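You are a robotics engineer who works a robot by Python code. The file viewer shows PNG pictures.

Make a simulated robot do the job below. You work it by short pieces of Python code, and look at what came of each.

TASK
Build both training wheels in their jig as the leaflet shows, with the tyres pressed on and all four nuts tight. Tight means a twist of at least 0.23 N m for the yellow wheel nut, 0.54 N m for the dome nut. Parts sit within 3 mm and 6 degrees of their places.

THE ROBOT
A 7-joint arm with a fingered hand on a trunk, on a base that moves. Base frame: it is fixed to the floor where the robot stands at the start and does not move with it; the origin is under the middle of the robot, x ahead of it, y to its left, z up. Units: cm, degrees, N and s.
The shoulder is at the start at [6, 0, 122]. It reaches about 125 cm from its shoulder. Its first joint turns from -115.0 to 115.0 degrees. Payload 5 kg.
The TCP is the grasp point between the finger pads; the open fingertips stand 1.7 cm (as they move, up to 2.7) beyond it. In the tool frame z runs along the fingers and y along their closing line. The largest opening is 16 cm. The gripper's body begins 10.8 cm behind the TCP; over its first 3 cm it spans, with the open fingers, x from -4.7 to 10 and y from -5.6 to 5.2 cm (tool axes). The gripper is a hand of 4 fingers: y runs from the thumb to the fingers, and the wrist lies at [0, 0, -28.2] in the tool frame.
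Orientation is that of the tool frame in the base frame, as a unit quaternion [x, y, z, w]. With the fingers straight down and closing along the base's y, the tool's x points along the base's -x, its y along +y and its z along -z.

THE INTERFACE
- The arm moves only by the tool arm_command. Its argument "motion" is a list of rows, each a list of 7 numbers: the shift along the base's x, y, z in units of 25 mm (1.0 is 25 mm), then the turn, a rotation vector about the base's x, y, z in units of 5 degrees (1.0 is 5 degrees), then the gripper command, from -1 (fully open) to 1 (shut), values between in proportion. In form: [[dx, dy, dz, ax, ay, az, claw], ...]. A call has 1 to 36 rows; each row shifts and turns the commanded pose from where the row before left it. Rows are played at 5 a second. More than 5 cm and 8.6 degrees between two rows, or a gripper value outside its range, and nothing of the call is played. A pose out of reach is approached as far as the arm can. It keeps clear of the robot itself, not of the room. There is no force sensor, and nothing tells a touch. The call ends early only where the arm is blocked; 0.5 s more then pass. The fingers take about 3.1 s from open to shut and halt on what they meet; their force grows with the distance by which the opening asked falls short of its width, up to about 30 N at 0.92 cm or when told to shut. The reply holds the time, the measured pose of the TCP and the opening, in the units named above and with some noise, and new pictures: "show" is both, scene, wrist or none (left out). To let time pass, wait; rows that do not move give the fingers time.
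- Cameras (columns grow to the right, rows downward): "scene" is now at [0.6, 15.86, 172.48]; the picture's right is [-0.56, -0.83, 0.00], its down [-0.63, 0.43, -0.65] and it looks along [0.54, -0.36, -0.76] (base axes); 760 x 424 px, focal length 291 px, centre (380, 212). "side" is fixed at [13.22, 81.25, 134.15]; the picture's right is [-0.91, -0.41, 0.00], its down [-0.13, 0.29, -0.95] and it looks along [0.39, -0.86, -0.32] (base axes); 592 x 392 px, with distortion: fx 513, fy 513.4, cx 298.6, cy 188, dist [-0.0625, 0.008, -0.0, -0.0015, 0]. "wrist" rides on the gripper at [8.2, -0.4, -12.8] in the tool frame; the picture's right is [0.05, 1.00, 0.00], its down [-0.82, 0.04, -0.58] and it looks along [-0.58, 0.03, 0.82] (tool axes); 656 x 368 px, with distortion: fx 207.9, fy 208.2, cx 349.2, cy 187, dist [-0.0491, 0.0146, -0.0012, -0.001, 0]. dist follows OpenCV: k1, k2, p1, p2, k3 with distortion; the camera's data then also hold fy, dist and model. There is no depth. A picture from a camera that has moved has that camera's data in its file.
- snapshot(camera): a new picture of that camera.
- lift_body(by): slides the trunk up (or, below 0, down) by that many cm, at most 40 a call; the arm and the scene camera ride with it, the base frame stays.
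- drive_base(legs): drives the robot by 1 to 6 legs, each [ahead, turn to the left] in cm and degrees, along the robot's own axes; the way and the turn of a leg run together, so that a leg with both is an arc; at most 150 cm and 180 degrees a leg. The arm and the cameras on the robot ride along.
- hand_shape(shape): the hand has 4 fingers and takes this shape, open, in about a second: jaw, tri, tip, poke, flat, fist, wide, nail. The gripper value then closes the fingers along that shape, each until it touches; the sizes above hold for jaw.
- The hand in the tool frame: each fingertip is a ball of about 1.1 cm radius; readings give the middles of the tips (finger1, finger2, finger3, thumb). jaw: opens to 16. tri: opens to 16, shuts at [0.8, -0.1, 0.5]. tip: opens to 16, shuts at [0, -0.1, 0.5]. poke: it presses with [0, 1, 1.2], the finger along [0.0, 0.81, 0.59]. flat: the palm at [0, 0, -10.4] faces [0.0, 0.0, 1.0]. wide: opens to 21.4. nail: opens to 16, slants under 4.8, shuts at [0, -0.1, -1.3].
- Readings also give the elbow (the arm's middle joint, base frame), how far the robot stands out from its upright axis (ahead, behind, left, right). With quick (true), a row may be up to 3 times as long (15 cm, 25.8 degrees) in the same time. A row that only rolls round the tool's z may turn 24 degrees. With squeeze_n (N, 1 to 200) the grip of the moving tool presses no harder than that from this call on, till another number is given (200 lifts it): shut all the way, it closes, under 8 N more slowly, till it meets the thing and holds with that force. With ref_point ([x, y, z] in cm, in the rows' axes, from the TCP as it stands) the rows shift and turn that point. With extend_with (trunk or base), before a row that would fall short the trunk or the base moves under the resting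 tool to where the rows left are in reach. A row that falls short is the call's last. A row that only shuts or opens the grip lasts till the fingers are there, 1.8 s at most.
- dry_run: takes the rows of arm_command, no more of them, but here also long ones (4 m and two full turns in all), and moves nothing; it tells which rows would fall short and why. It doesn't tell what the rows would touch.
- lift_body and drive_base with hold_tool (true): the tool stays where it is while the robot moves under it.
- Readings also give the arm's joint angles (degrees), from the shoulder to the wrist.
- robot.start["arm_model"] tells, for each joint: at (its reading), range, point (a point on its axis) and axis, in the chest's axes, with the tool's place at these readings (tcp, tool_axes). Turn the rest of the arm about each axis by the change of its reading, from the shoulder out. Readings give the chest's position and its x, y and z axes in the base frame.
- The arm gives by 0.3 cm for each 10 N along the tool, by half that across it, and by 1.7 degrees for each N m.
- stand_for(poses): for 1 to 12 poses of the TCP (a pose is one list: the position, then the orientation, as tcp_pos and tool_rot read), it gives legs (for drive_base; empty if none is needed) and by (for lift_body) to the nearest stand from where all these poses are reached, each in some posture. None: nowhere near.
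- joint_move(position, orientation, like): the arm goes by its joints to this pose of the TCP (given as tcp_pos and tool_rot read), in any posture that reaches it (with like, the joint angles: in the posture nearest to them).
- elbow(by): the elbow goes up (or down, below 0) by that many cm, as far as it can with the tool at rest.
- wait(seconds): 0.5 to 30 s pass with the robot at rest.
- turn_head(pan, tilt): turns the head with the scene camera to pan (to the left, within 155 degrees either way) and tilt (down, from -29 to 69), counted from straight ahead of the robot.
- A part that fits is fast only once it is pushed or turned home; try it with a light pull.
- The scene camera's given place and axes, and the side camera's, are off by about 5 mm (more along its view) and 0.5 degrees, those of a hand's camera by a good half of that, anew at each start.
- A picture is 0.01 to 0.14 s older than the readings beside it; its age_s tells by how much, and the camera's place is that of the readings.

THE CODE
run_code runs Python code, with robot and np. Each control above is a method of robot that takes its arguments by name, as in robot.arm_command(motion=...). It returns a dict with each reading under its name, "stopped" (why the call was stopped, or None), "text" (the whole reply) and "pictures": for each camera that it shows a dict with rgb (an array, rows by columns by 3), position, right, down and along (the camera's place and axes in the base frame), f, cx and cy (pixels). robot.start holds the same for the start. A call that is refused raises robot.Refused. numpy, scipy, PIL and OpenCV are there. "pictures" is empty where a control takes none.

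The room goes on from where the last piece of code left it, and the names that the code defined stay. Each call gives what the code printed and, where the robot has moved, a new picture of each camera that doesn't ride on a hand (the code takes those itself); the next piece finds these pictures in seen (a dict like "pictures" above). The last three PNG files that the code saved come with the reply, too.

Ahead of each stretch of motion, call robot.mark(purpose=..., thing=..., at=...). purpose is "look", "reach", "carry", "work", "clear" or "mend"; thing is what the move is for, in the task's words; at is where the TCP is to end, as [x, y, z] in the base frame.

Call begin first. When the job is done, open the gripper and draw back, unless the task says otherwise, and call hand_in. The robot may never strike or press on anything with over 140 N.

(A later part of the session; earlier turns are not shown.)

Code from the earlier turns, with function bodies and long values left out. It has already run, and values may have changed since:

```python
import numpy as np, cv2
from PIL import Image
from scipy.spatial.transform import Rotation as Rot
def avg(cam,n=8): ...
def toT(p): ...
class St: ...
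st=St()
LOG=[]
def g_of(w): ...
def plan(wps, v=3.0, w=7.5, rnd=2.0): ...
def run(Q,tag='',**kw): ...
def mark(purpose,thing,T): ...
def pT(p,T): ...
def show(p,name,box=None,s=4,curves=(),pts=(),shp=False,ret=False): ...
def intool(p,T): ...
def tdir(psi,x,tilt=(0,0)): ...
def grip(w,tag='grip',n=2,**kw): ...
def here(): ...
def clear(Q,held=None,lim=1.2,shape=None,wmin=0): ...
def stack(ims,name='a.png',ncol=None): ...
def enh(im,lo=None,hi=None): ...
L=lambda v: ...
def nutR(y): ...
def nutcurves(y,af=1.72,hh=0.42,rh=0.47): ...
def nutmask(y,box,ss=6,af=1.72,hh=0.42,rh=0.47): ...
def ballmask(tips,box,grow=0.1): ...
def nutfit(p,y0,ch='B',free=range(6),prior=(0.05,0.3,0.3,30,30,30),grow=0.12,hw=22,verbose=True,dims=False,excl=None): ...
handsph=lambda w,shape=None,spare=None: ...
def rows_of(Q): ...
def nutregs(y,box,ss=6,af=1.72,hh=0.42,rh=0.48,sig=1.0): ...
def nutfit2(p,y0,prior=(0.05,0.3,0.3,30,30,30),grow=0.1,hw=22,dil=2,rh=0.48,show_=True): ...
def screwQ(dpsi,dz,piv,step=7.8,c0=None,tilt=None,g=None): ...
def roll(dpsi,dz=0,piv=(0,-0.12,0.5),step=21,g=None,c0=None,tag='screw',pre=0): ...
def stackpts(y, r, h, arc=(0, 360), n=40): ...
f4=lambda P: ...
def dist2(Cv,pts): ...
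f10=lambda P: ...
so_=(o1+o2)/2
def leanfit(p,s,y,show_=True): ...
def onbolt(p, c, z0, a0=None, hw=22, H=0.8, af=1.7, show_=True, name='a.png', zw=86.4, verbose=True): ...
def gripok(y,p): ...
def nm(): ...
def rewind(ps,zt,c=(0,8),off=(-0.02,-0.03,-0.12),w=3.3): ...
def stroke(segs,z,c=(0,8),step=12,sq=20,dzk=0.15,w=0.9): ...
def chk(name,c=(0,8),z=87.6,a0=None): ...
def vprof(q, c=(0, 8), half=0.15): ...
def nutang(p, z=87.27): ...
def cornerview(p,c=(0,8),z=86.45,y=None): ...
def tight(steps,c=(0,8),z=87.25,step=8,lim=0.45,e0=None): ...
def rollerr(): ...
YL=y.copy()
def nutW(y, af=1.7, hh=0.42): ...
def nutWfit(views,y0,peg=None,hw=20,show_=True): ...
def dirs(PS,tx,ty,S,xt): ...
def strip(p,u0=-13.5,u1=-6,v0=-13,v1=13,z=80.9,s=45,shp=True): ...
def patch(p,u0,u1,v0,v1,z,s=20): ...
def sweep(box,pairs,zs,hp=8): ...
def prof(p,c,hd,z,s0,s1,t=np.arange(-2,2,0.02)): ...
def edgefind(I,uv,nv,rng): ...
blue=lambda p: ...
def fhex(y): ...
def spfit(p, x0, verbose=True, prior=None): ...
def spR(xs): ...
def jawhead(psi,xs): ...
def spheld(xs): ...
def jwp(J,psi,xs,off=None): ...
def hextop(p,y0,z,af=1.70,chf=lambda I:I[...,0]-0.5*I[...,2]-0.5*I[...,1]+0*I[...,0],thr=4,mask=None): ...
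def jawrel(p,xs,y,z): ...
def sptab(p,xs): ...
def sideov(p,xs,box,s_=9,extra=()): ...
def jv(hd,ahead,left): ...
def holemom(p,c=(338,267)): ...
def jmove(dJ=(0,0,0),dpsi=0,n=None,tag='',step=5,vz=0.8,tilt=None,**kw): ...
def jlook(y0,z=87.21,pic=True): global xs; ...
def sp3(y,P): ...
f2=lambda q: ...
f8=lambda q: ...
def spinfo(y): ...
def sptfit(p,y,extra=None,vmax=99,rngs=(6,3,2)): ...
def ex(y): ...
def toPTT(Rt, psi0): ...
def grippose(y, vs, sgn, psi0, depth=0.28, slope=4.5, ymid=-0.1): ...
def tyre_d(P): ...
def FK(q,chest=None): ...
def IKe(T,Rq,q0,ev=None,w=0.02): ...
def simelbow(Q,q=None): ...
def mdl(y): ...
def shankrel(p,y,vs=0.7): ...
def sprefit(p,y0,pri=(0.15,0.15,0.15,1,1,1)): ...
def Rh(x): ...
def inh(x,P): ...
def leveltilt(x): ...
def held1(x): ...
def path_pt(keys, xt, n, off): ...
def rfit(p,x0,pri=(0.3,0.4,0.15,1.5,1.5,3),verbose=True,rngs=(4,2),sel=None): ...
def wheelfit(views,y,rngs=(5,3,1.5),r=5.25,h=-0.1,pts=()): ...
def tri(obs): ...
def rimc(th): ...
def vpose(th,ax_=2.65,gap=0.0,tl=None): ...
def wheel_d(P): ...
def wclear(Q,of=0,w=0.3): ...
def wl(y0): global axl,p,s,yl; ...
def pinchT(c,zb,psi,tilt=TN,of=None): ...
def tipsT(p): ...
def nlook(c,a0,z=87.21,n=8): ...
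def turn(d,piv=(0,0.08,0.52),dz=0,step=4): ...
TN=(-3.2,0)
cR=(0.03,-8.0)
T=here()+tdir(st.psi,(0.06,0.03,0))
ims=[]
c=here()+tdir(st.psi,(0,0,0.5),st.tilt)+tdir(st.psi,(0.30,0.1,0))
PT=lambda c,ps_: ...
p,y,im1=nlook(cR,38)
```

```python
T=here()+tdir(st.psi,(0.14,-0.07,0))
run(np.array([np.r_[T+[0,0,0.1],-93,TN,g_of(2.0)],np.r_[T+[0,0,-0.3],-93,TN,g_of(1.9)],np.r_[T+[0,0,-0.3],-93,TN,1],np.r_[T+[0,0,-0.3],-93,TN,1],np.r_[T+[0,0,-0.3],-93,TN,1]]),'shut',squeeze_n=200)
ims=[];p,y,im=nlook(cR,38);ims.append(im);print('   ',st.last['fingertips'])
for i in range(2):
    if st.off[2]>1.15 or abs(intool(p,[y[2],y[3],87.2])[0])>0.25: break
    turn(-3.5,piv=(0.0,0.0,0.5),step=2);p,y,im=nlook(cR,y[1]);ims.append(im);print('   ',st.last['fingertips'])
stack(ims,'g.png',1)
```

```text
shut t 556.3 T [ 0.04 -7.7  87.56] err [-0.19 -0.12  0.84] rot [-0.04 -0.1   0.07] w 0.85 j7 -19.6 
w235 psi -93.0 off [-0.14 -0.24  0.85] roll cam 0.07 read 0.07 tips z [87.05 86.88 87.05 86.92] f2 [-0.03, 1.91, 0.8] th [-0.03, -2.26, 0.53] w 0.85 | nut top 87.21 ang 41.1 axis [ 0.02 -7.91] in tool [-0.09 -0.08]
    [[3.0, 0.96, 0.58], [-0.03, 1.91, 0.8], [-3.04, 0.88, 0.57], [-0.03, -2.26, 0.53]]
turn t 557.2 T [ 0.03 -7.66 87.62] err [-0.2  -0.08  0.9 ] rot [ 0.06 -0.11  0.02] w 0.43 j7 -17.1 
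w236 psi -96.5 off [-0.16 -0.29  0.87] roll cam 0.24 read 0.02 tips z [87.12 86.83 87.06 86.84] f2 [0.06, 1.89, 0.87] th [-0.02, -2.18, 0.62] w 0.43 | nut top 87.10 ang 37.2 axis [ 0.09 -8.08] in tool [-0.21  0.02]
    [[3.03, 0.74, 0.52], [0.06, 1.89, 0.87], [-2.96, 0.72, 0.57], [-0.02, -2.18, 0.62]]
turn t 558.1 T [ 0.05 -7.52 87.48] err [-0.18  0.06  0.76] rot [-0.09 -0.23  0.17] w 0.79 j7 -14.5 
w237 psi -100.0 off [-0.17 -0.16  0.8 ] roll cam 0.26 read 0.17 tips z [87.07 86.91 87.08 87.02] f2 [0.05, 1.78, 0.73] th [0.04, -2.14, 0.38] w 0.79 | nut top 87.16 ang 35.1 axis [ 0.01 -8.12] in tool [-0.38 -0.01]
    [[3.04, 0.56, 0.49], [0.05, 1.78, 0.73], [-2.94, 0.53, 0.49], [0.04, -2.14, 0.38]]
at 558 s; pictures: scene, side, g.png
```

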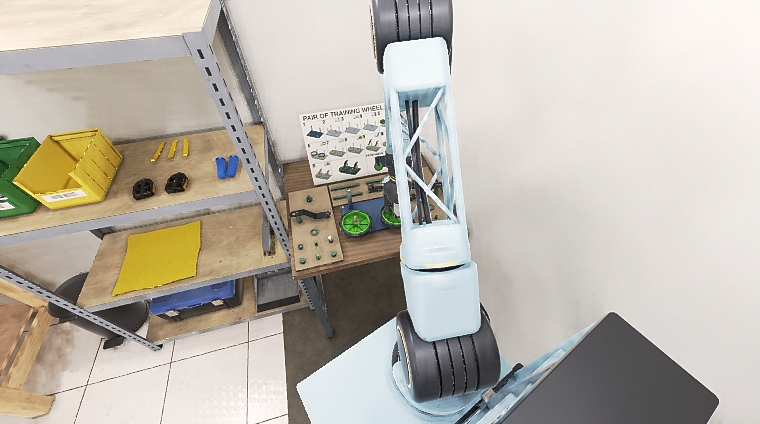

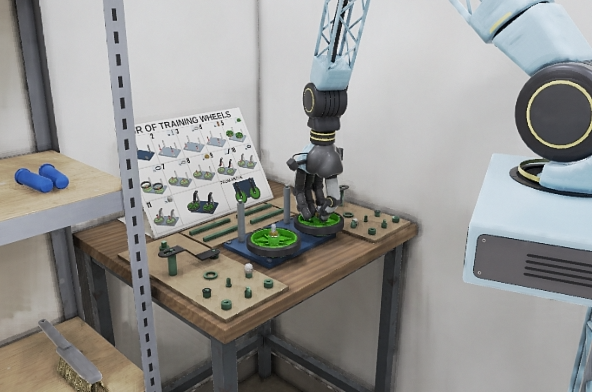

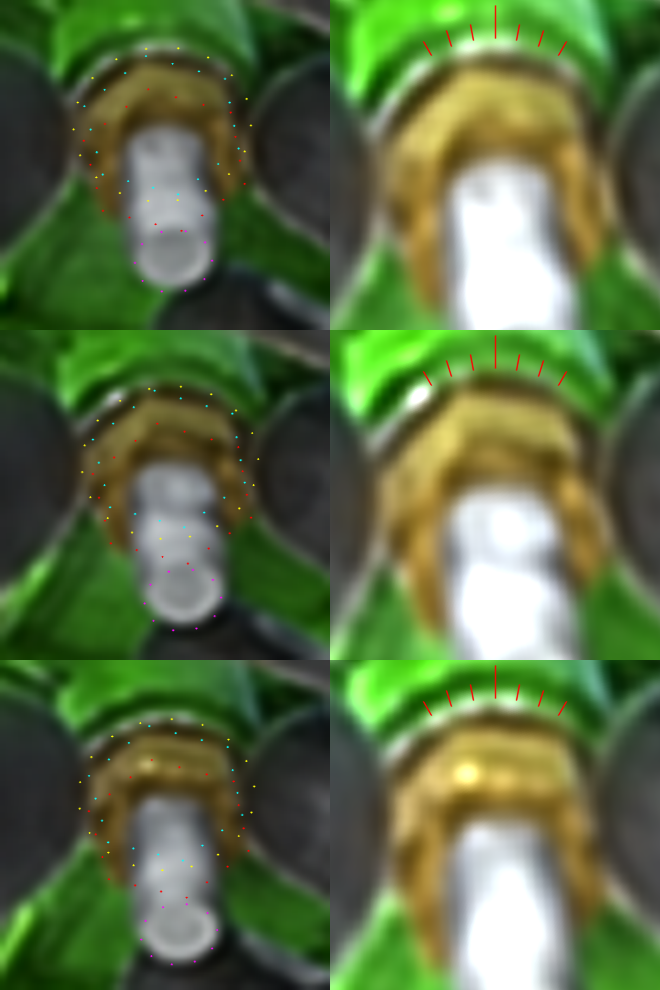

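```python
T=here()
run(np.array([np.r_[T+[0,0,0.3],st.psi,TN,g_of(2.4)],np.r_[T+[0,0,0.7],st.psi,TN,g_of(3.0)]]),'open',squeeze_n=30)
mark('reach','right yellow wheel nut',[0,-8,86.6])
Q=plan([((0,-8,90.5),-108,3.2,(0,0)),((0,-8,93.0),-142,3.2,(0,0))],v=2,w=8);clear(Q,lim=0.6);run(Q,'up')
r=robot.hand_shape(shape='nail');st.shape='nail';st.g=-1;st.last=r
of=np.array([-0.04,-0.15,0.25]);T=np.array([0.02,-8.0,87.6])-tdir(-142,(0,-0.12,0))-of
Q=plan([(T+[0,0,4.0],-142,3.2),(T,-142,2.8)],v=1.5,rnd=0.5);clear(Q,lim=0.8);run(Q,'down')
p,y,im=nlook(cR,38);print(st.last['fingertips'])
stack([im,show(p,'',(270,100,430,230),s=4,shp=True,ret=True)],'g.png')
```

```text
open t 559.0 T [ 0.2  -7.6  87.71] err [-0.03 -0.02  0.29] rot [-0.01 -0.14  0.01] w 2.83 j7 -14.4 
  clear: {'whlR': (-0.2, '0%', [0.0, -3.0, 0.0]), 'hubR': (0.21, '0%', [0.0, -3.0, 0.0]), 'ynutR': (0.32, '0%', [0.0, -3.0, 0.0])}
up t 560.8 T [-0.17 -7.89 93.29] err [-0.17  0.11  0.29] rot [ 0.02 -0.51 -0.03] w 3.17 j7 18.3 
  clear: {}
down t 565.4 T [ 0.14 -7.98 87.46] err [ 0.   -0.03  0.11] rot [ 0.05 -0.1   0.1 ] w 2.87 j7 16.1 
w238 psi -142.0 off [-0.08 -0.11  0.17] roll cam 0.18 read 0.10 tips z [89.   88.73 88.55 88.9 ] f2 [0.0, 2.27, -1.21] th [0.02, -2.81, -1.39] w 2.87 | nut top 87.17 ang 37.5 axis [-0.1  -8.05] in tool [-0.12 -0.1 ]
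[[3.0, 12.4, -1.44], [0.0, 2.27, -1.21], [-3.07, 11.97, -1.01], [0.02, -2.81, -1.39]]
at 565 s; pictures: scene, side, g.png
```

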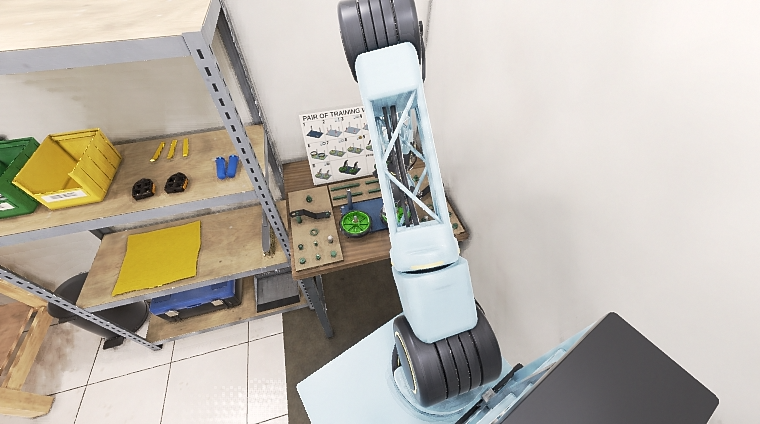

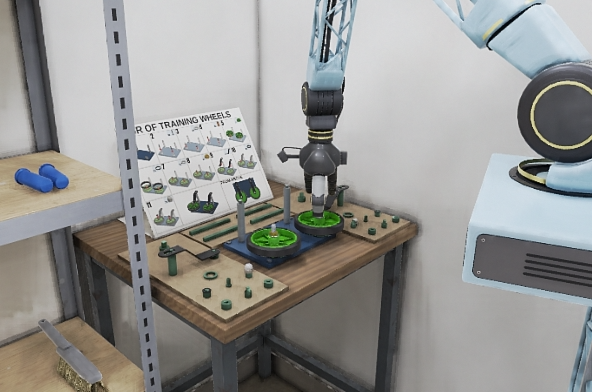

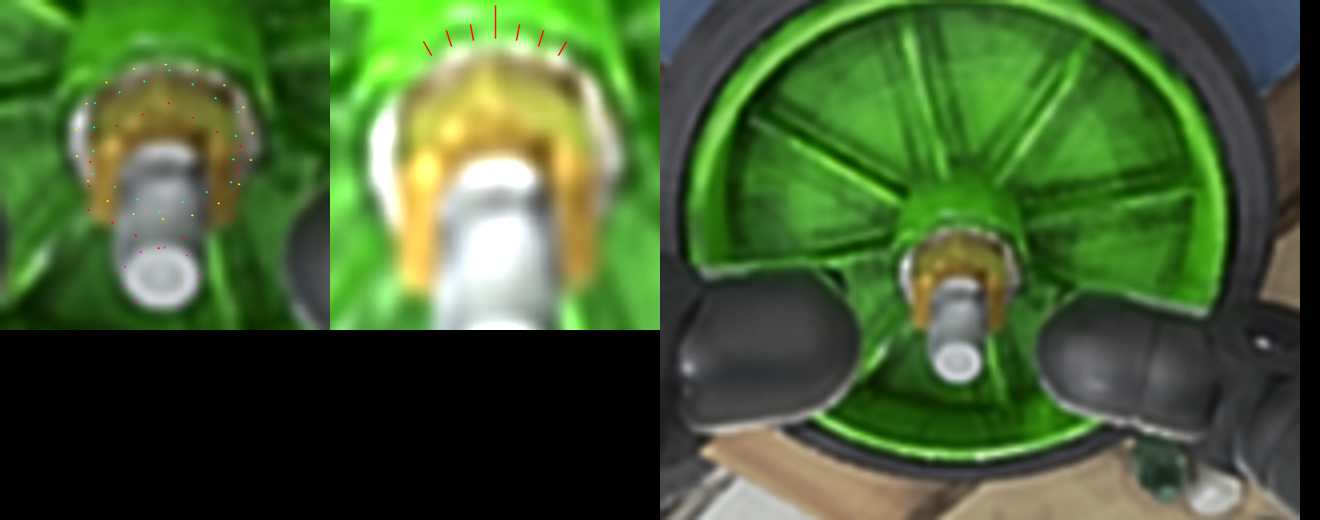

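```python
TN=(-2.0,0);cR=(-0.02,-8.02)
def nailT(c,zt,psi,tilt,of=None): return np.array([c[0],c[1],zt+1.3])-tdir(psi,(0,-0.2,-1.3),tilt)-(st.off if of is None else of)
T=nailT(cR,86.25,-146,TN,np.array([-0.05,-0.1,0.2]))
run(np.array([np.r_[T+[0,0,0.6],-144,-1,0,g_of(2.5)],np.r_[T+[0,0,0.2],-146,TN,g_of(2.3)],np.r_[T,-146,TN,g_of(2.3)]]),'down')
ims=[];p,y,im=nlook(cR,38);ims.append(im)
x=intool(p,[cR[0],cR[1],87.2]);T=here()+tdir(st.psi,(x[0],x[1]+0.2,0))*0.7+[0,0,86.25-toT(p['P'])[2]]
run(np.array([np.r_[T,-146,TN,g_of(1.6)],np.r_[T,-146,TN,g_of(0.7)],np.r_[T,-146,TN,g_of(0.7)],np.r_[T,-146,TN,g_of(0.7)]]),'pinch',squeeze_n=30)
p,y,im=nlook(cR,38);ims.append(im);print(st.last['fingertips'])
stack(ims,'g.png',1)
```

```text
down t 566.5 T [ 0.1  -8.01 86.18] err [-0.07  0.11  0.12] rot [0.17 0.   0.15] w 2.29 j7 19.0 
w239 psi -146.0 off [-0.12 -0.13  0.13] roll cam 0.14 read 0.15 tips z [87.48 87.51 87.86 87.56] f2 [-0.03, 2.13, -1.26] th [0.02, -2.51, -1.46] w 2.29 | nut top 87.27 ang 42.3 axis [-0.07 -8.03] in tool [ 0.03 -0.22]
pinch t 568.2 T [ 0.13 -8.12 86.49] err [-0.08 -0.02  0.37] rot [ 0.06 -0.05  0.16] w 1.17 j7 19.1 
w240 psi -146.0 off [-0.18 -0.13  0.33] roll cam 0.20 read 0.16 tips z [87.8  87.7  87.84 87.81] f2 [0.03, 1.54, -1.2] th [-0.09, -2.01, -1.43] w 1.17 | nut top 87.32 ang 50.3 axis [-0.05 -8.01] in tool [ 0.05 -0.2 ]
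[[2.94, 11.87, -0.96], [0.03, 1.54, -1.2], [-2.95, 11.89, -1.0], [-0.09, -2.01, -1.43]]
at 568 s; pictures: scene, side, g.png
```

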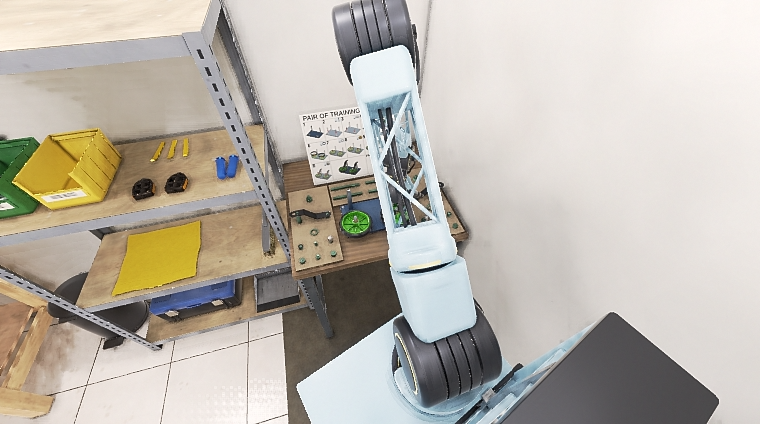

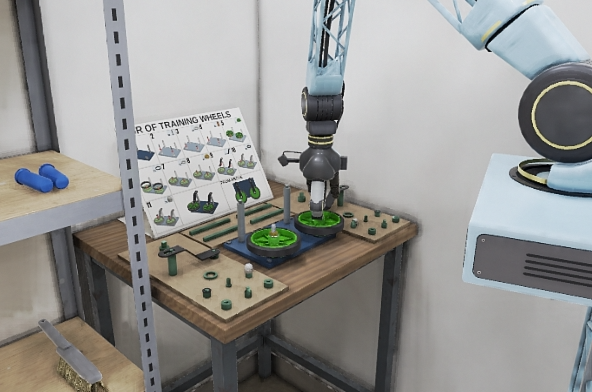

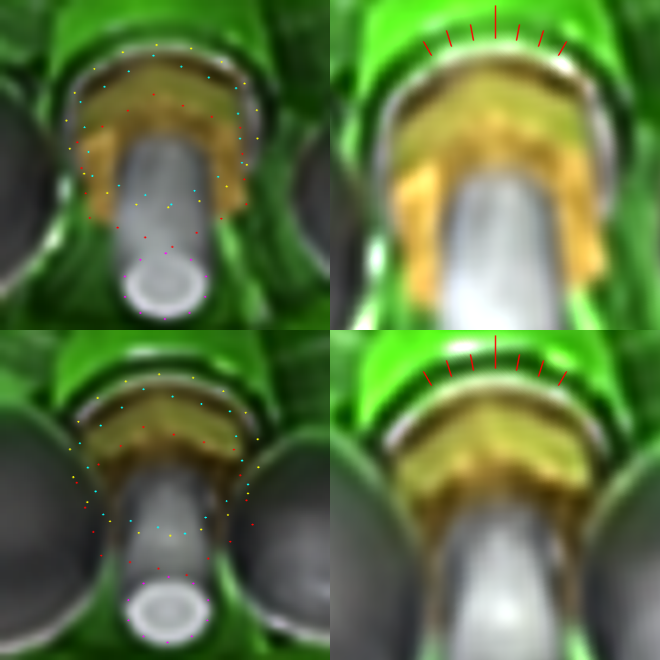

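```python
mark('work','right yellow wheel nut',here())
ims=[];st.g=g_of(0.45)
for i in range(4):
    turn(-5,piv=(0.03,-0.2,-1.0),step=2.5,dz=-0.3 if i==0 else 0);p,y,im=nlook(cR,st.psi+64+5*i);ims.append(im[:,330:])
    if st.off[2]>1.15 or abs(intool(p,[y[2],y[3],87.2])[0])>0.3: break
stack(ims,'g.png')
```

```text
turn t 569.1 T [ 0.14 -7.96 86.41] err [-0.05  0.14  0.59] rot [-0.14  0.14  0.18] w 1.26 j7 23.2 
w241 psi -151.0 off [-0.16 -0.12  0.57] roll cam 0.18 read 0.18 tips z [87.65 87.77 87.83 87.74] f2 [0.01, 1.5, -1.33] th [-0.09, -2.01, -1.43] w 1.26 | nut top 87.28 ang 39.8 axis [-0.06 -8.02] in tool [ 0.01 -0.19]
turn t 570.0 T [ 0.1  -7.97 86.43] err [-0.07  0.14  0.61] rot [-0.1   0.07  0.36] w 1.18 j7 26.7 
w242 psi -156.0 off [-0.17 -0.11  0.59] roll cam 0.39 read 0.36 tips z [87.32 87.68 87.68 87.77] f2 [-0.06, 1.49, -1.21] th [-0.09, -2.01, -1.43] w 1.18 | nut top 87.29 ang 34.8 axis [-0.07 -8.02] in tool [ 0.02 -0.18]
turn t 570.9 T [ 0.1  -7.98 86.43] err [-0.06  0.13  0.61] rot [-0.06 -0.01  0.21] w 1.16 j7 29.6 
w243 psi -161.0 off [-0.18 -0.12  0.57] roll cam 0.33 read 0.21 tips z [86.75 87.65 86.81 87.74] f2 [-0.06, 1.49, -1.21] th [-0.09, -2.01, -1.43] w 1.16 | nut top 87.26 ang 31.0 axis [-0.08 -8.03] in tool [ 0.01 -0.18]
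turn t 571.7 T [ 0.09 -7.95 86.42] err [-0.05  0.16  0.6 ] rot [0.04 0.05 0.39] w 1.11 j7 33.3 
w244 psi -166.0 off [-0.19 -0.1   0.54] roll cam 0.40 read 0.39 tips z [86.25 87.63 86.33 87.74] f2 [-0.06, 1.49, -1.21] th [-0.02, -1.87, -1.44] w 1.11 | nut top 87.27 ang 29.6 axis [-0.07 -8.02] in tool [ 0.04 -0.16]
at 572 s; pictures: scene, side, g.png
```

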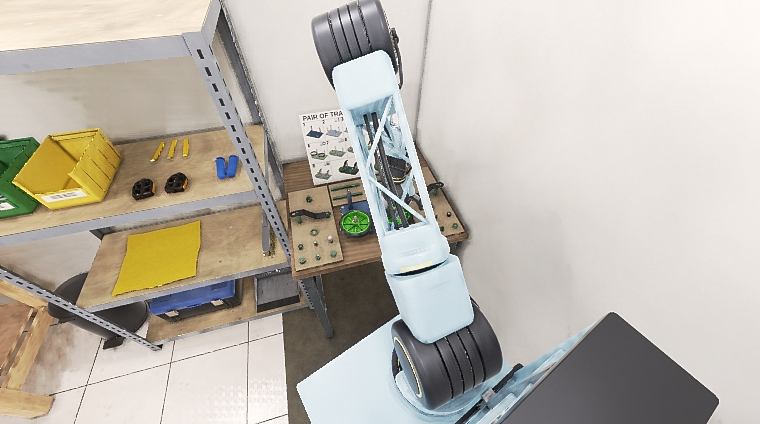

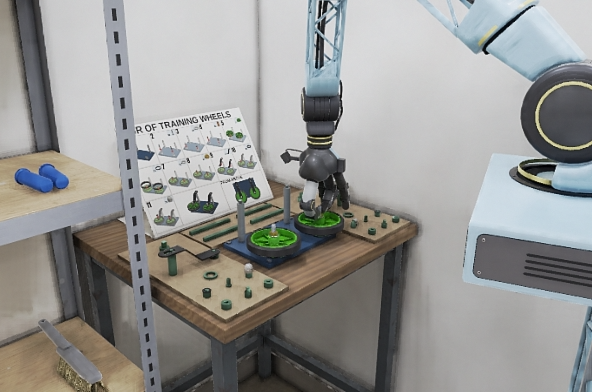

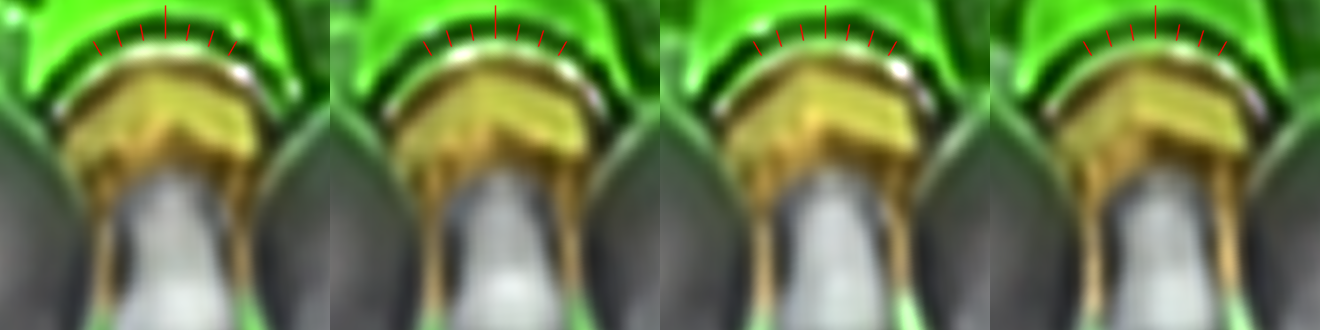

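```python
def cornerang(p,y,z=86.8):
    # angle of the near corner against the hand, from the nut's lower outline (yellow against the washer)
    x=intool(p,[y[2],y[3],86.43]);I=np.asarray(p['rgb'],np.float32);Y=np.ascontiguousarray((I[...,0]+I[...,1])/2-I[...,2]);an=np.radians(np.arange(-48,49,3));rs=np.arange(0.55,1.3,0.02)
    a0=np.radians(st.psi+180) if 'psi' not in p else np.radians(p['psi']+180)
    P=np.array([[[y[2]+r*np.cos(a0+a),y[3]+r*np.sin(a0+a),86.43] for r in rs] for a in an]);uv=pT(p,P.reshape(-1,3)).reshape(len(an),len(rs),2).astype(np.float32)
    A=cv2.remap(Y,uv[...,0],uv[...,1],cv2.INTER_CUBIC);g=-np.gradient(cv2.GaussianBlur(A,(0,0),1),axis=1);w=np.clip(g-0.5*g.max(1,keepdims=True),0,None);r=(w*rs).sum(1)/w.sum(1)
    def res(c):
        m=0.85/np.cos(np.radians((np.degrees(an)-c)%60-30));B=np.c_[np.cos(an),np.sin(an)];d=r-m;return ((d-B@np.linalg.lstsq(B,d,rcond=None)[0])**2).sum()
    cs=np.arange(-30,30,0.5);return cs[np.argmin([res(c) for c in cs])]
def tsteps(c,steps,piv=(0.03,-0.2,-1.0),emax=0.85,lag=19):
    ims=[]
    for d in steps:
        turn(d,piv=piv,step=3);p,y,im=nlook(c,st.psi+68);ims.append(im[:,330:]);ca=cornerang(p,y);e=np.degrees((p['R']*st.R.inv()).as_rotvec())[2];print('      corner ahead of hand %.1f -> nut %.1f'%(ca,st.psi+ca),'spare',st.last['fingertips'][0])
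        if st.off[2]>1.15 or abs(intool(p,[y[2],y[3],87.2])[0])>0.3 or e>emax or ca>lag: break
    stack(ims,'g.png',min(4,len(ims)));return p,y
for k,ps_ in(('w241',-151),('w242',-156),('w243',-161),('w244',-166)):
    q=L(k);q['psi']=ps_;print(k,cornerang(q,[0,0,-0.07,-8.02]))
p,y=tsteps(cR,[-6,-6,-6,-6])
```

```text
w241 10.0
w242 12.5
w243 10.5
w244 4.5
turn t 572.4 T [-0.03 -8.07 86.38] err [-0.14  0.05  0.56] rot [0.14 0.09 0.53] w 1.07 j7 37.6 
w245 psi -172.0 off [-0.21 -0.11  0.52] roll cam 0.66 read 0.53 tips z [86.2  87.6  86.34 87.72] f2 [-0.06, 1.49, -1.21] th [-0.02, -1.87, -1.44] w 1.07 | nut top 87.29 ang 18.2 axis [-0.08 -8.  ] in tool [ 0.06 -0.19]
      corner ahead of hand 7.0 -> nut -165.0 spare [3.03, 9.45, 0.45]
turn t 573.0 T [-0.07 -8.06 86.38] err [-0.15  0.06  0.56] rot [-0.    0.19  0.64] w 1.06 j7 42.5 
w246 psi -178.0 off [-0.18 -0.12  0.53] roll cam 0.80 read 0.64 tips z [86.23 87.62 86.39 87.73] f2 [-0.06, 1.49, -1.21] th [-0.02, -1.87, -1.44] w 1.06 | nut top 87.26 ang 12.6 axis [-0.06 -8.03] in tool [ 0.05 -0.17]
      corner ahead of hand 5.0 -> nut -173.0 spare [3.03, 9.45, 0.45]
turn t 573.6 T [-0.06 -8.07 86.38] err [-0.13  0.05  0.56] rot [0.12 0.1  0.73] w 1.06 j7 47.0 
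w247 psi -184.0 off [-0.14 -0.13  0.52] roll cam 0.96 read 0.73 tips z [86.2  87.6  86.35 87.73] f2 [-0.06, 1.49, -1.21] th [-0.02, -1.87, -1.44] w 1.06 | nut top 87.25 ang 6.7 axis [-0.04 -8.04] in tool [ 0.03 -0.18]
      corner ahead of hand 8.0 -> nut -176.0 spare [3.03, 9.45, 0.45]
at 574 s; pictures: scene, side, g.png
```

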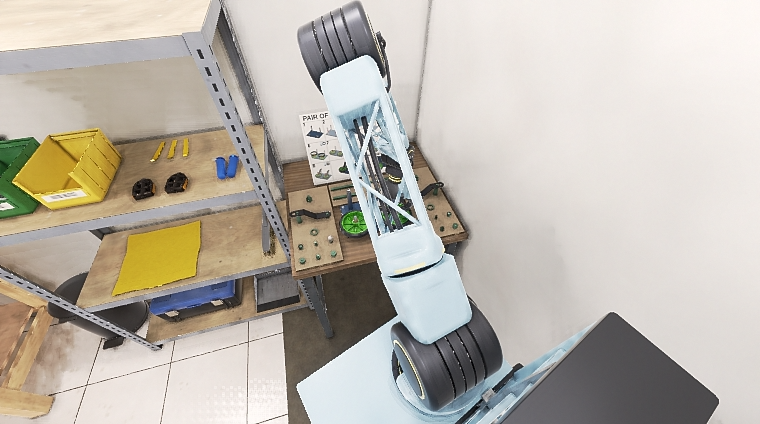

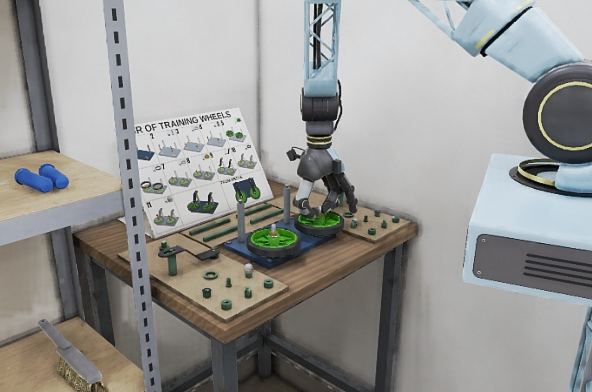

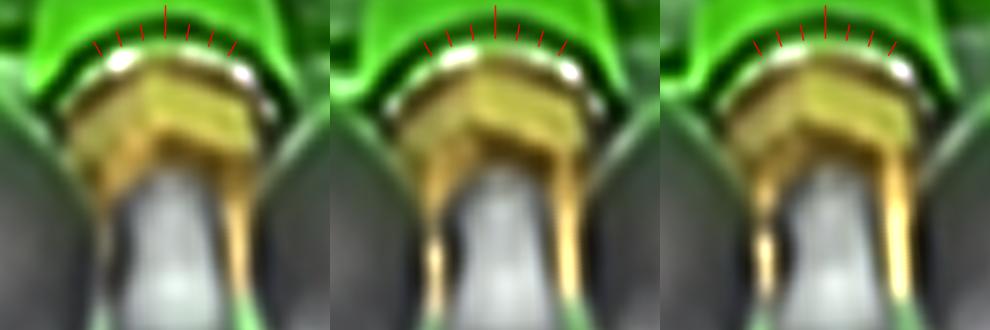

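```python
mark('clear','right yellow wheel nut',here()+[0,0,0.6])
run(np.array([np.r_[here()+[0,0,0.15],st.psi,TN,g_of(2.6)],np.r_[here()+[0,0,0.5],st.psi,TN,g_of(2.8)]]),'open')
p,y,im=nlook(cR,4);print(cornerang(p,y),st.last['fingertips'])
s=avg('side',8);yl,axl=wheelfit([(p,np.zeros(2),0.7,3,1.5),(s,so_,1.5,10,0.6)],[0,-8,85.84,0,0],rngs=(3,1.5))
stack([im],'g.png');print(YL)
```

```text
open t 574.4 T [ 0.14 -8.2  86.46] err [ 0.08 -0.08  0.14] rot [0.12 0.09 0.26] w 1.4 j7 47.6 
w248 psi -184.0 off [-0.16 -0.16  0.18] roll cam 0.26 read 0.26 tips z [86.36 87.7  86.52 87.86] f2 [-0.02, 1.65, -1.15] th [-0.02, -2.1, -1.43] w 1.4 | nut top 87.30 ang 16.7 axis [-0.05 -8.04] in tool [ 0.03 -0.21]
8.0 [[3.03, 9.45, 0.45], [-0.02, 1.65, -1.15], [-2.99, 9.53, 0.31], [-0.02, -2.1, -1.43]]
  rim [-0.01 -7.98 85.79 -0.   -0.26] axis [-0.  0.  1.] lean 0.3 n [69, 67] 102 head bottom [ 0.   -7.98 82.44] nut mid [-0.02 -7.98 86.76]
[87.21 55.44 -0.02  7.96]
at 575 s; pictures: scene, side, g.png
```

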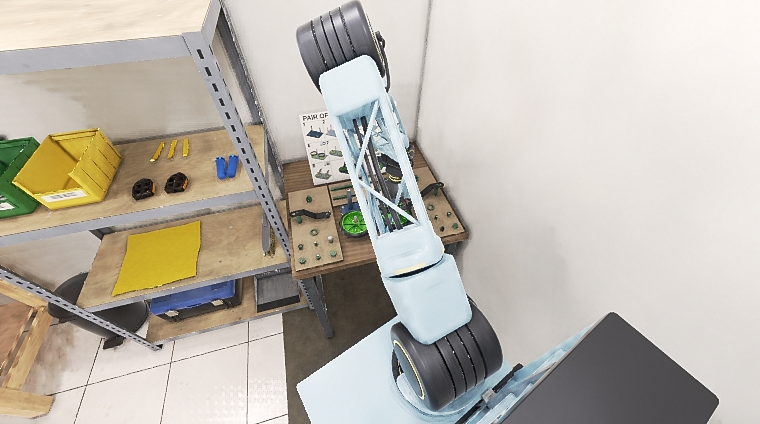

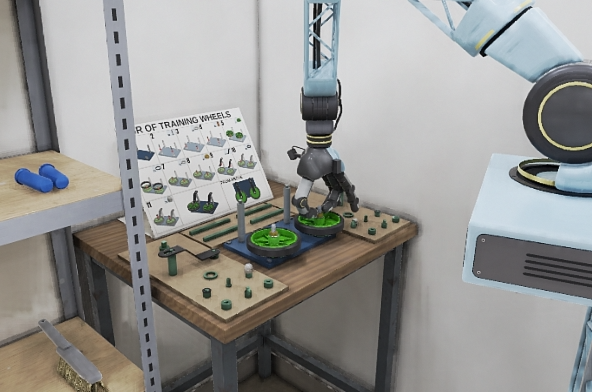

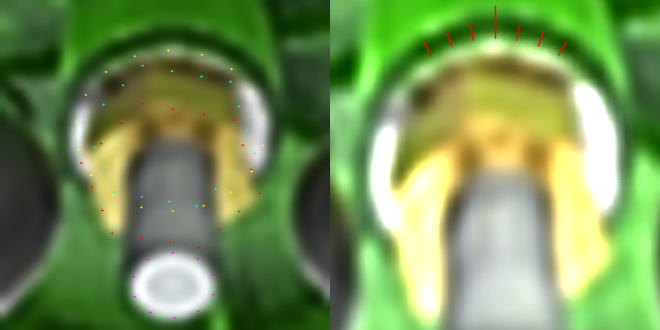

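```python
mark('work','right yellow wheel nut',here()-[0,0,0.3])
cR=(-0.04,-8.03);T=nailT(cR,86.22,-178,TN)
run(np.array([np.r_[T,-178,TN,g_of(2.2)],np.r_[T,-178,TN,g_of(1.4)],np.r_[T-[0,0,0.15],-178,TN,g_of(0.45)],np.r_[T-[0,0,0.25],-178,TN,g_of(0.45)],np.r_[T-[0,0,0.25],-178,TN,g_of(0.45)]]),'pinch')
p,y,im=nlook(cR,9);print(cornerang(p,y),st.last['fingertips'])
p,y=tsteps(cR,[-6,-5,-4],emax=1.08)
```

```text
pinch t 576.7 T [-0.04 -7.98 86.34] err [-0.17  0.13  0.54] rot [ 0.13  0.08 -0.05] w 1.25 j7 43.1 
w249 psi -178.0 off [-0.19 -0.1   0.58] roll cam 0.02 read -0.05 tips z [86.54 87.85 86.77 87.64] f2 [0.01, 1.52, -1.42] th [-0.01, -1.9, -1.33] w 1.25 | nut top 87.25 ang 13.3 axis [-0.05 -8.04] in tool [ 0.02 -0.15]
2.0 [[3.04, 9.87, 0.16], [0.01, 1.52, -1.42], [-2.95, 10.43, -0.04], [-0.01, -1.9, -1.33]]
turn t 577.6 T [-0.04 -8.01 86.36] err [-0.14  0.1   0.56] rot [ 0.13 -0.02  0.37] w 1.17 j7 47.4 
w250 psi -184.0 off [-0.2  -0.13  0.59] roll cam 0.56 read 0.37 tips z [86.27 87.69 86.39 87.66] f2 [0.03, 1.43, -1.25] th [-0.01, -1.9, -1.33] w 1.17 | nut top 87.23 ang 3.1 axis [-0.05 -8.08] in tool [ 0.04 -0.14]
      corner ahead of hand 8.0 -> nut -176.0 spare [3.0, 9.48, 0.44]
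turn t 578.3 T [-0.05 -7.99 86.35] err [-0.13  0.12  0.55] rot [ 0.02 -0.23  0.81] w 1.2 j7 50.9 
w251 psi -189.0 off [-0.19 -0.11  0.57] roll cam 0.92 read 0.81 tips z [86.26 87.67 86.35 87.64] f2 [0.03, 1.43, -1.25] th [-0.01, -1.9, -1.33] w 1.2 | nut top 87.25 ang 59.0 axis [-0.03 -8.05] in tool [ 0.05 -0.14]
      corner ahead of hand 5.0 -> nut -184.0 spare [3.0, 9.48, 0.44]
turn t 578.9 T [-0.07 -7.97 86.34] err [-0.14  0.13  0.54] rot [-0.26  0.14  0.52] w 1.21 j7 54.9 
w252 psi -193.0 off [-0.15 -0.07  0.57] roll cam 0.65 read 0.52 tips z [86.32 87.68 86.43 87.63] f2 [0.03, 1.43, -1.25] th [-0.01, -1.9, -1.33] w 1.21 | nut top 87.27 ang 55.2 axis [ 0.   -8.02] in tool [ 0.05 -0.14]
      corner ahead of hand 4.5 -> nut -188.5 spare [3.0, 9.48, 0.44]
at 579 s; pictures: scene, side, g.png
```

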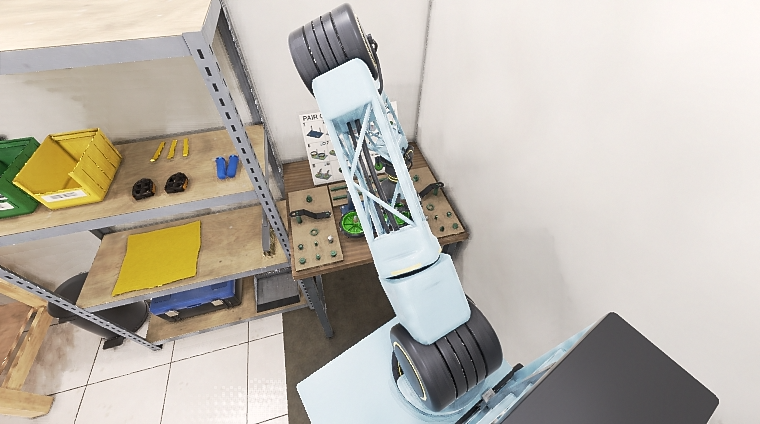

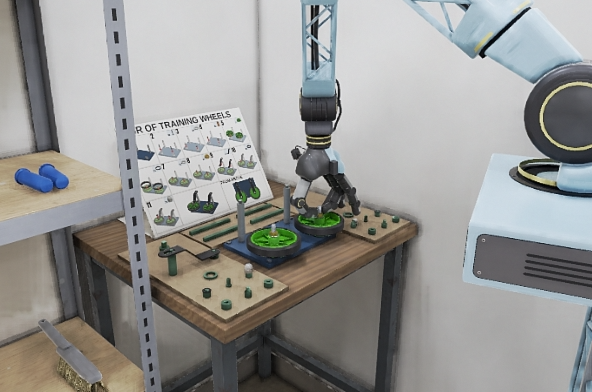

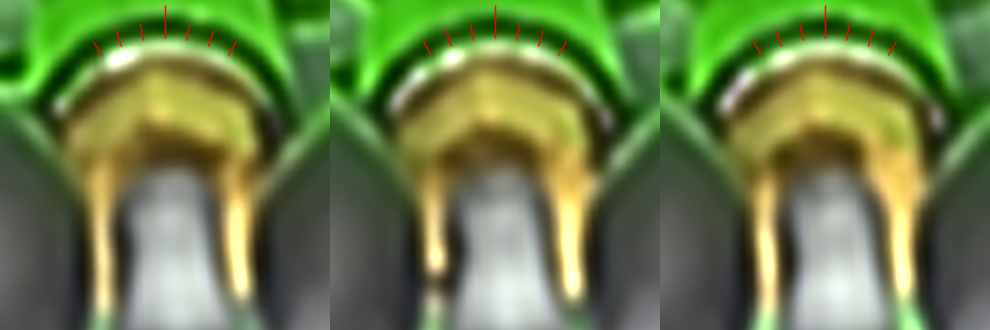

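```python
def polar(p,c,r0=2.4,r1=4.4,z=85.5):
    an=np.radians(np.arange(0,360,0.5));rs=np.linspace(r0,r1,10);P=np.array([[[c[0]+r*np.cos(a),c[1]+r*np.sin(a),z] for a in an] for r in rs]);uv=pT(p,P.reshape(-1,3)).reshape(len(rs),len(an),2).astype(np.float32)
    return cv2.remap(np.asarray(p['rgb'],np.float32),uv[...,0],uv[...,1],cv2.INTER_CUBIC)
ims=[cv2.resize(polar(L(k),(-0.03,-8.02))[:,np.r_[600:720,0:300]],(1260,60)) for k in('w239','w241','w243','w244','w245','w246','w247','w248','w249','w250','w251','w252')]
im=np.ascontiguousarray(enh(np.vstack(ims),0,170))
for a in range(0,211,10): cv2.line(im,(a*6,0),(a*6,8),(255,0,0),1)
Image.fromarray(im).save('g.png')
```

```text
at 579 s; pictures: g.png
```

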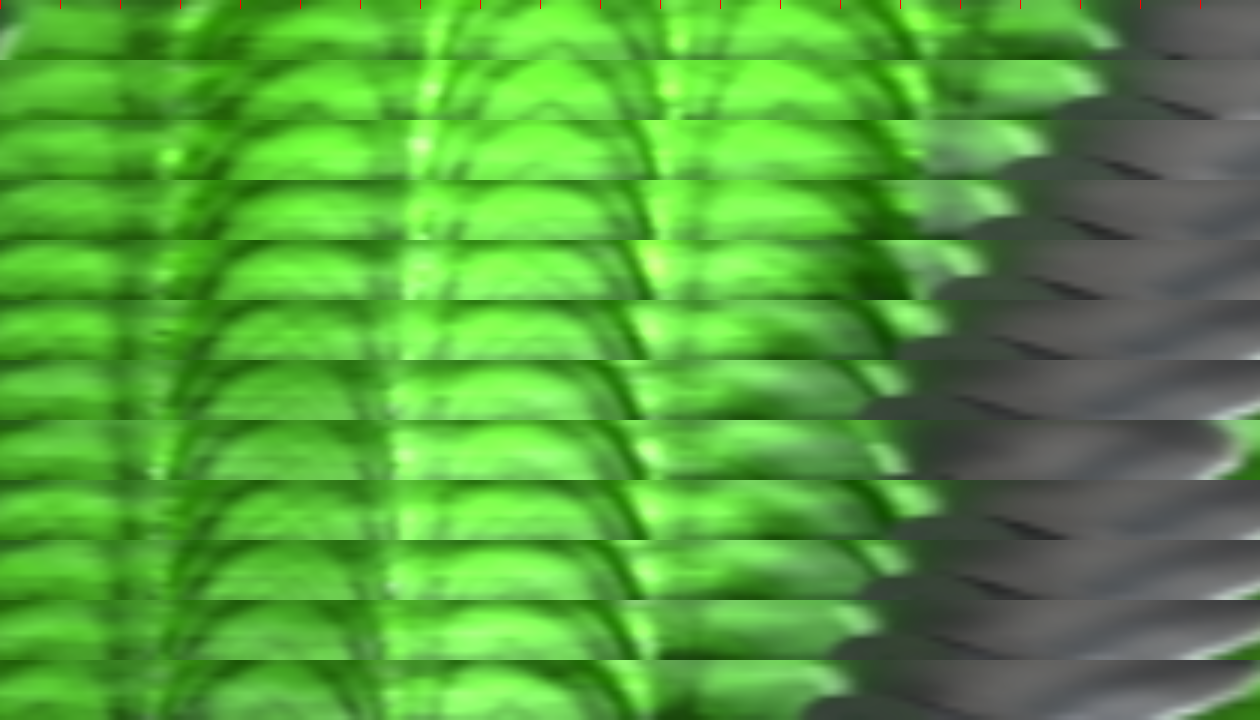

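```python
p,y=tsteps(cR,[-4],emax=1.2)
```

```text
turn t 579.5 T [-0.08 -7.98 86.34] err [-0.14  0.12  0.54] rot [-0.15 -0.15  0.5 ] w 1.21 j7 57.8 
w253 psi -197.0 off [-0.12 -0.07  0.57] roll cam 0.68 read 0.50 tips z [86.3  87.68 86.4  87.63] f2 [0.03, 1.43, -1.25] th [-0.01, -1.9, -1.33] w 1.21 | nut top 87.29 ang 52.2 axis [ 0.02 -8.02] in tool [ 0.05 -0.14]
      corner ahead of hand 2.0 -> nut -195.0 spare [3.0, 9.48, 0.44]
at 580 s; pictures: scene, side, g.png
```

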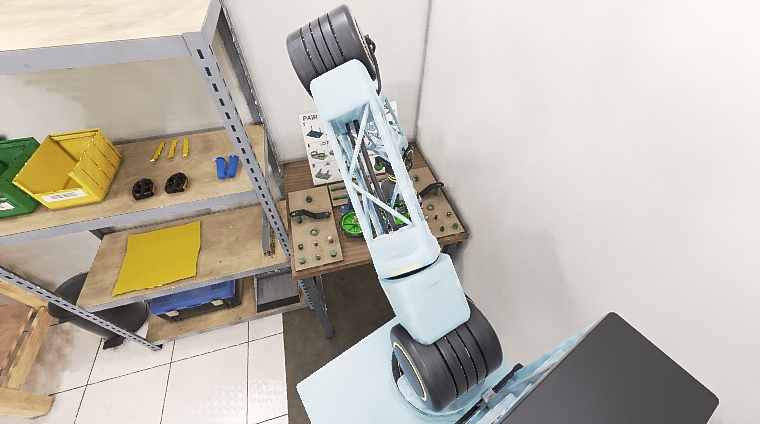

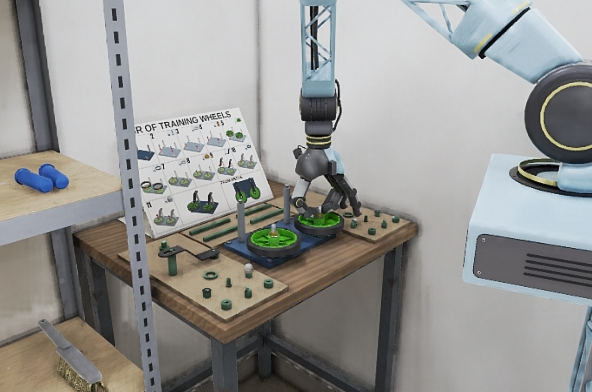

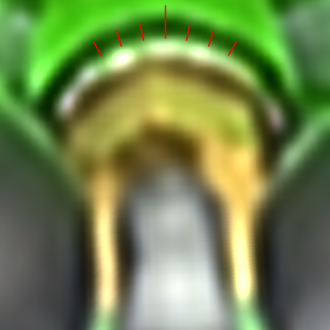

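```python
grip(2.8,n=3)
p,y,im=nlook(cR,50);print(cornerang(p,y),st.last['fingertips'])
stack([im],'g.png')
for tag,P_,R_,g,r in LOG[-22:]:
    e=np.degrees((Rot.from_quat(r['tool_rot'])*R_.inv()).as_rotvec());print(r['t'],tag,e.round(2),r['joint angles'])
```

```text
grip t 581.3 T [-0.11 -7.91 85.99] err [-0.16  0.19  0.19] rot [-0.27 -0.04 -0.01] w 2.8 j7 58.0 
  tips [0.0, 2.4, -1.24] [0.01, -2.7, -1.41]
w254 psi -197.0 off [-0.22 -0.04  0.17] roll cam 0.04 read -0.01 tips z [87.89 87.3  87.94 87.27] f2 [0.0, 2.4, -1.24] th [0.01, -2.7, -1.41] w 2.8 | nut top 87.28 ang 53.3 axis [ 0.   -8.01] in tool [ 0.12 -0.12]
8.5 [[3.0, 12.38, -1.44], [0.0, 2.4, -1.24], [-3.03, 12.41, -1.49], [0.01, -2.7, -1.41]]
556.3 shut [-0.07 -0.09  0.07] [25.8, 41.3, -5.2, 116.8, 12.2, 19.2, -19.6]
557.2 turn [ 0.02 -0.12  0.02] [24.8, 41.3, -6.3, 116.8, 13.5, 19.3, -17.1]
558.1 turn [-0.16 -0.19  0.17] [23.7, 41.4, -7.3, 117.0, 14.8, 19.1, -14.5]
559.0 open [-0.06 -0.13  0.01] [23.6, 41.2, -7.4, 116.9, 14.8, 19.4, -14.4]
560.8 up [-0.15 -0.49 -0.03] [13.4, 37.7, -20.8, 115.6, 25.5, 30.6, 18.3]
565.4 down [ 0.02 -0.11  0.1 ] [16.1, 43.4, -17.2, 114.6, 28.0, 25.8, 16.1]
566.5 down [ 0.16 -0.05  0.15] [15.0, 44.6, -17.9, 115.1, 29.7, 23.1, 19.0]
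568.2 pinch [ 0.04 -0.07  0.16] [14.9, 44.4, -18.1, 115.2, 29.6, 23.3, 19.1]
569.1 turn [-0.09  0.18  0.18] [13.3, 44.9, -19.7, 115.0, 31.0, 23.8, 23.2]
570.0 turn [-0.07  0.1   0.36] [12.3, 45.1, -20.9, 115.0, 32.6, 24.3, 26.7]
570.9 turn [-0.06  0.01  0.21] [11.0, 45.5, -22.6, 115.0, 35.1, 25.0, 29.6]
571.7 turn [0.05 0.04 0.39] [10.1, 45.9, -23.7, 114.9, 36.7, 25.6, 33.3]
572.4 turn [0.16 0.04 0.53] [9.2, 46.3, -25.0, 114.7, 38.5, 26.5, 37.6]
573.0 turn [0.06 0.18 0.64] [7.7, 46.8, -26.8, 114.6, 40.0, 27.3, 42.5]
573.6 turn [0.14 0.05 0.73] [6.8, 47.2, -28.0, 114.4, 41.7, 28.3, 47.0]
574.4 open [0.14 0.05 0.26] [6.5, 47.1, -28.4, 114.5, 41.7, 28.4, 47.6]
576.7 pinch [ 0.15  0.03 -0.05] [7.7, 46.8, -26.8, 114.6, 40.2, 27.4, 43.1]
577.6 turn [ 0.12 -0.06  0.37] [6.7, 47.2, -28.1, 114.5, 41.7, 28.1, 47.4]
578.3 turn [-0.06 -0.23  0.81] [5.9, 47.5, -29.0, 114.5, 43.1, 28.5, 50.9]
578.9 turn [-0.2   0.22  0.52] [4.6, 48.1, -30.5, 114.3, 43.8, 29.5, 54.9]
579.5 turn [-0.19 -0.09  0.5 ] [4.2, 48.2, -31.2, 114.4, 45.0, 29.8, 57.8]
581.3 grip [-0.27  0.05 -0.01] [4.3, 48.6, -31.0, 114.4, 45.4, 29.6, 58.0]
at 581 s; pictures: scene, side, g.png
```

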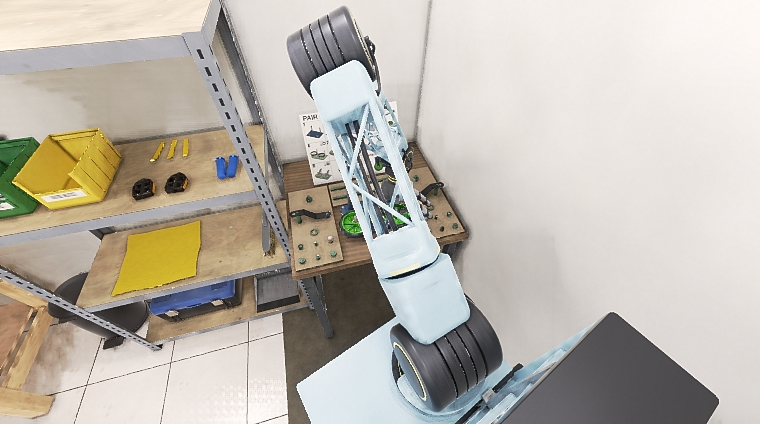

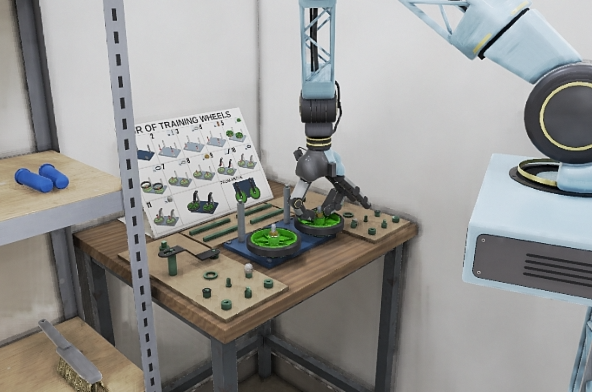

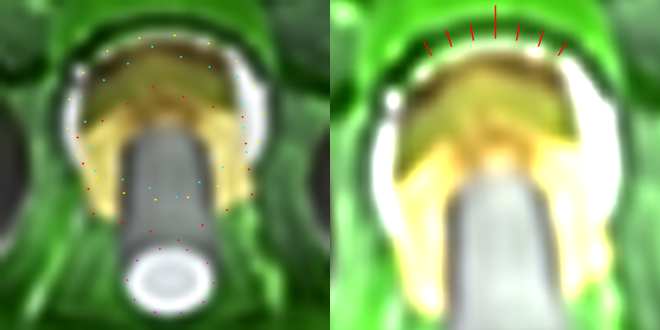

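```python
cL=(-0.02,7.98);of=np.array([-0.08,-0.1,0.17])
T=nailT(cL,87.2,-247,TN,of)
mark('reach','left yellow wheel nut',nailT(cL,86.25,-247,TN,of*0))
Q=plan([(here()+[0,0,4.6],-203,2.8),((0,0,91.3),-228,2.8),(T+[0,0,3.8],-246,2.7),(T,-247,2.6)],v=2.2,w=7,rnd=1.2);clear(Q,lim=0.8);print(simelbow(Q))
run(Q,'to left nut')
p,y,im=nlook(cL,55);print(cornerang(p,y));stack([im],'g.png')
```

```text
clear: {'whlR': (0.04, '0%', [0.0, -3.0, -1.0]), 'hubR': (0.34, '0%', [0.0, -3.0, -1.0]), 'ynutR': (0.33, '0%', [0.0, -3.0, -1.0]), 'boltL': (0.72, '97%', [0.0, -3.0, -1.0]), 'ynutL': (0.53, '97%', [0.0, -3.0, -1.0])}
(array([11.6, 12.2, 13.3, 15.3, 17.4, 19.3, 21.2, 22.9, 24.6, 26.2, 26.9, 26.9, 26.9]), array([-19.,  52., -42., 115.,  57.,  39., 115.]))
to left nut t 584.4 T [-0.29  8.01 87.36] err [-0.13  0.03  0.32] rot [-0.26  0.02  0.3 ] w 2.71 j7 114.5 
  ELBOW [-23.39  27.02 150.25]
w255 psi -247.0 off [-0.12 -0.13  0.39] roll cam 0.32 read 0.30 tips z [89.41 88.63 89.39 88.7 ] f2 [0.02, 2.37, -1.11] th [0.0, -2.57, -1.37] w 2.71 | nut top 87.31 ang 50.9 axis [-0.06  8.01] in tool [-0.05 -0.27]
4.5
at 584 s; pictures: scene, side, g.png
```

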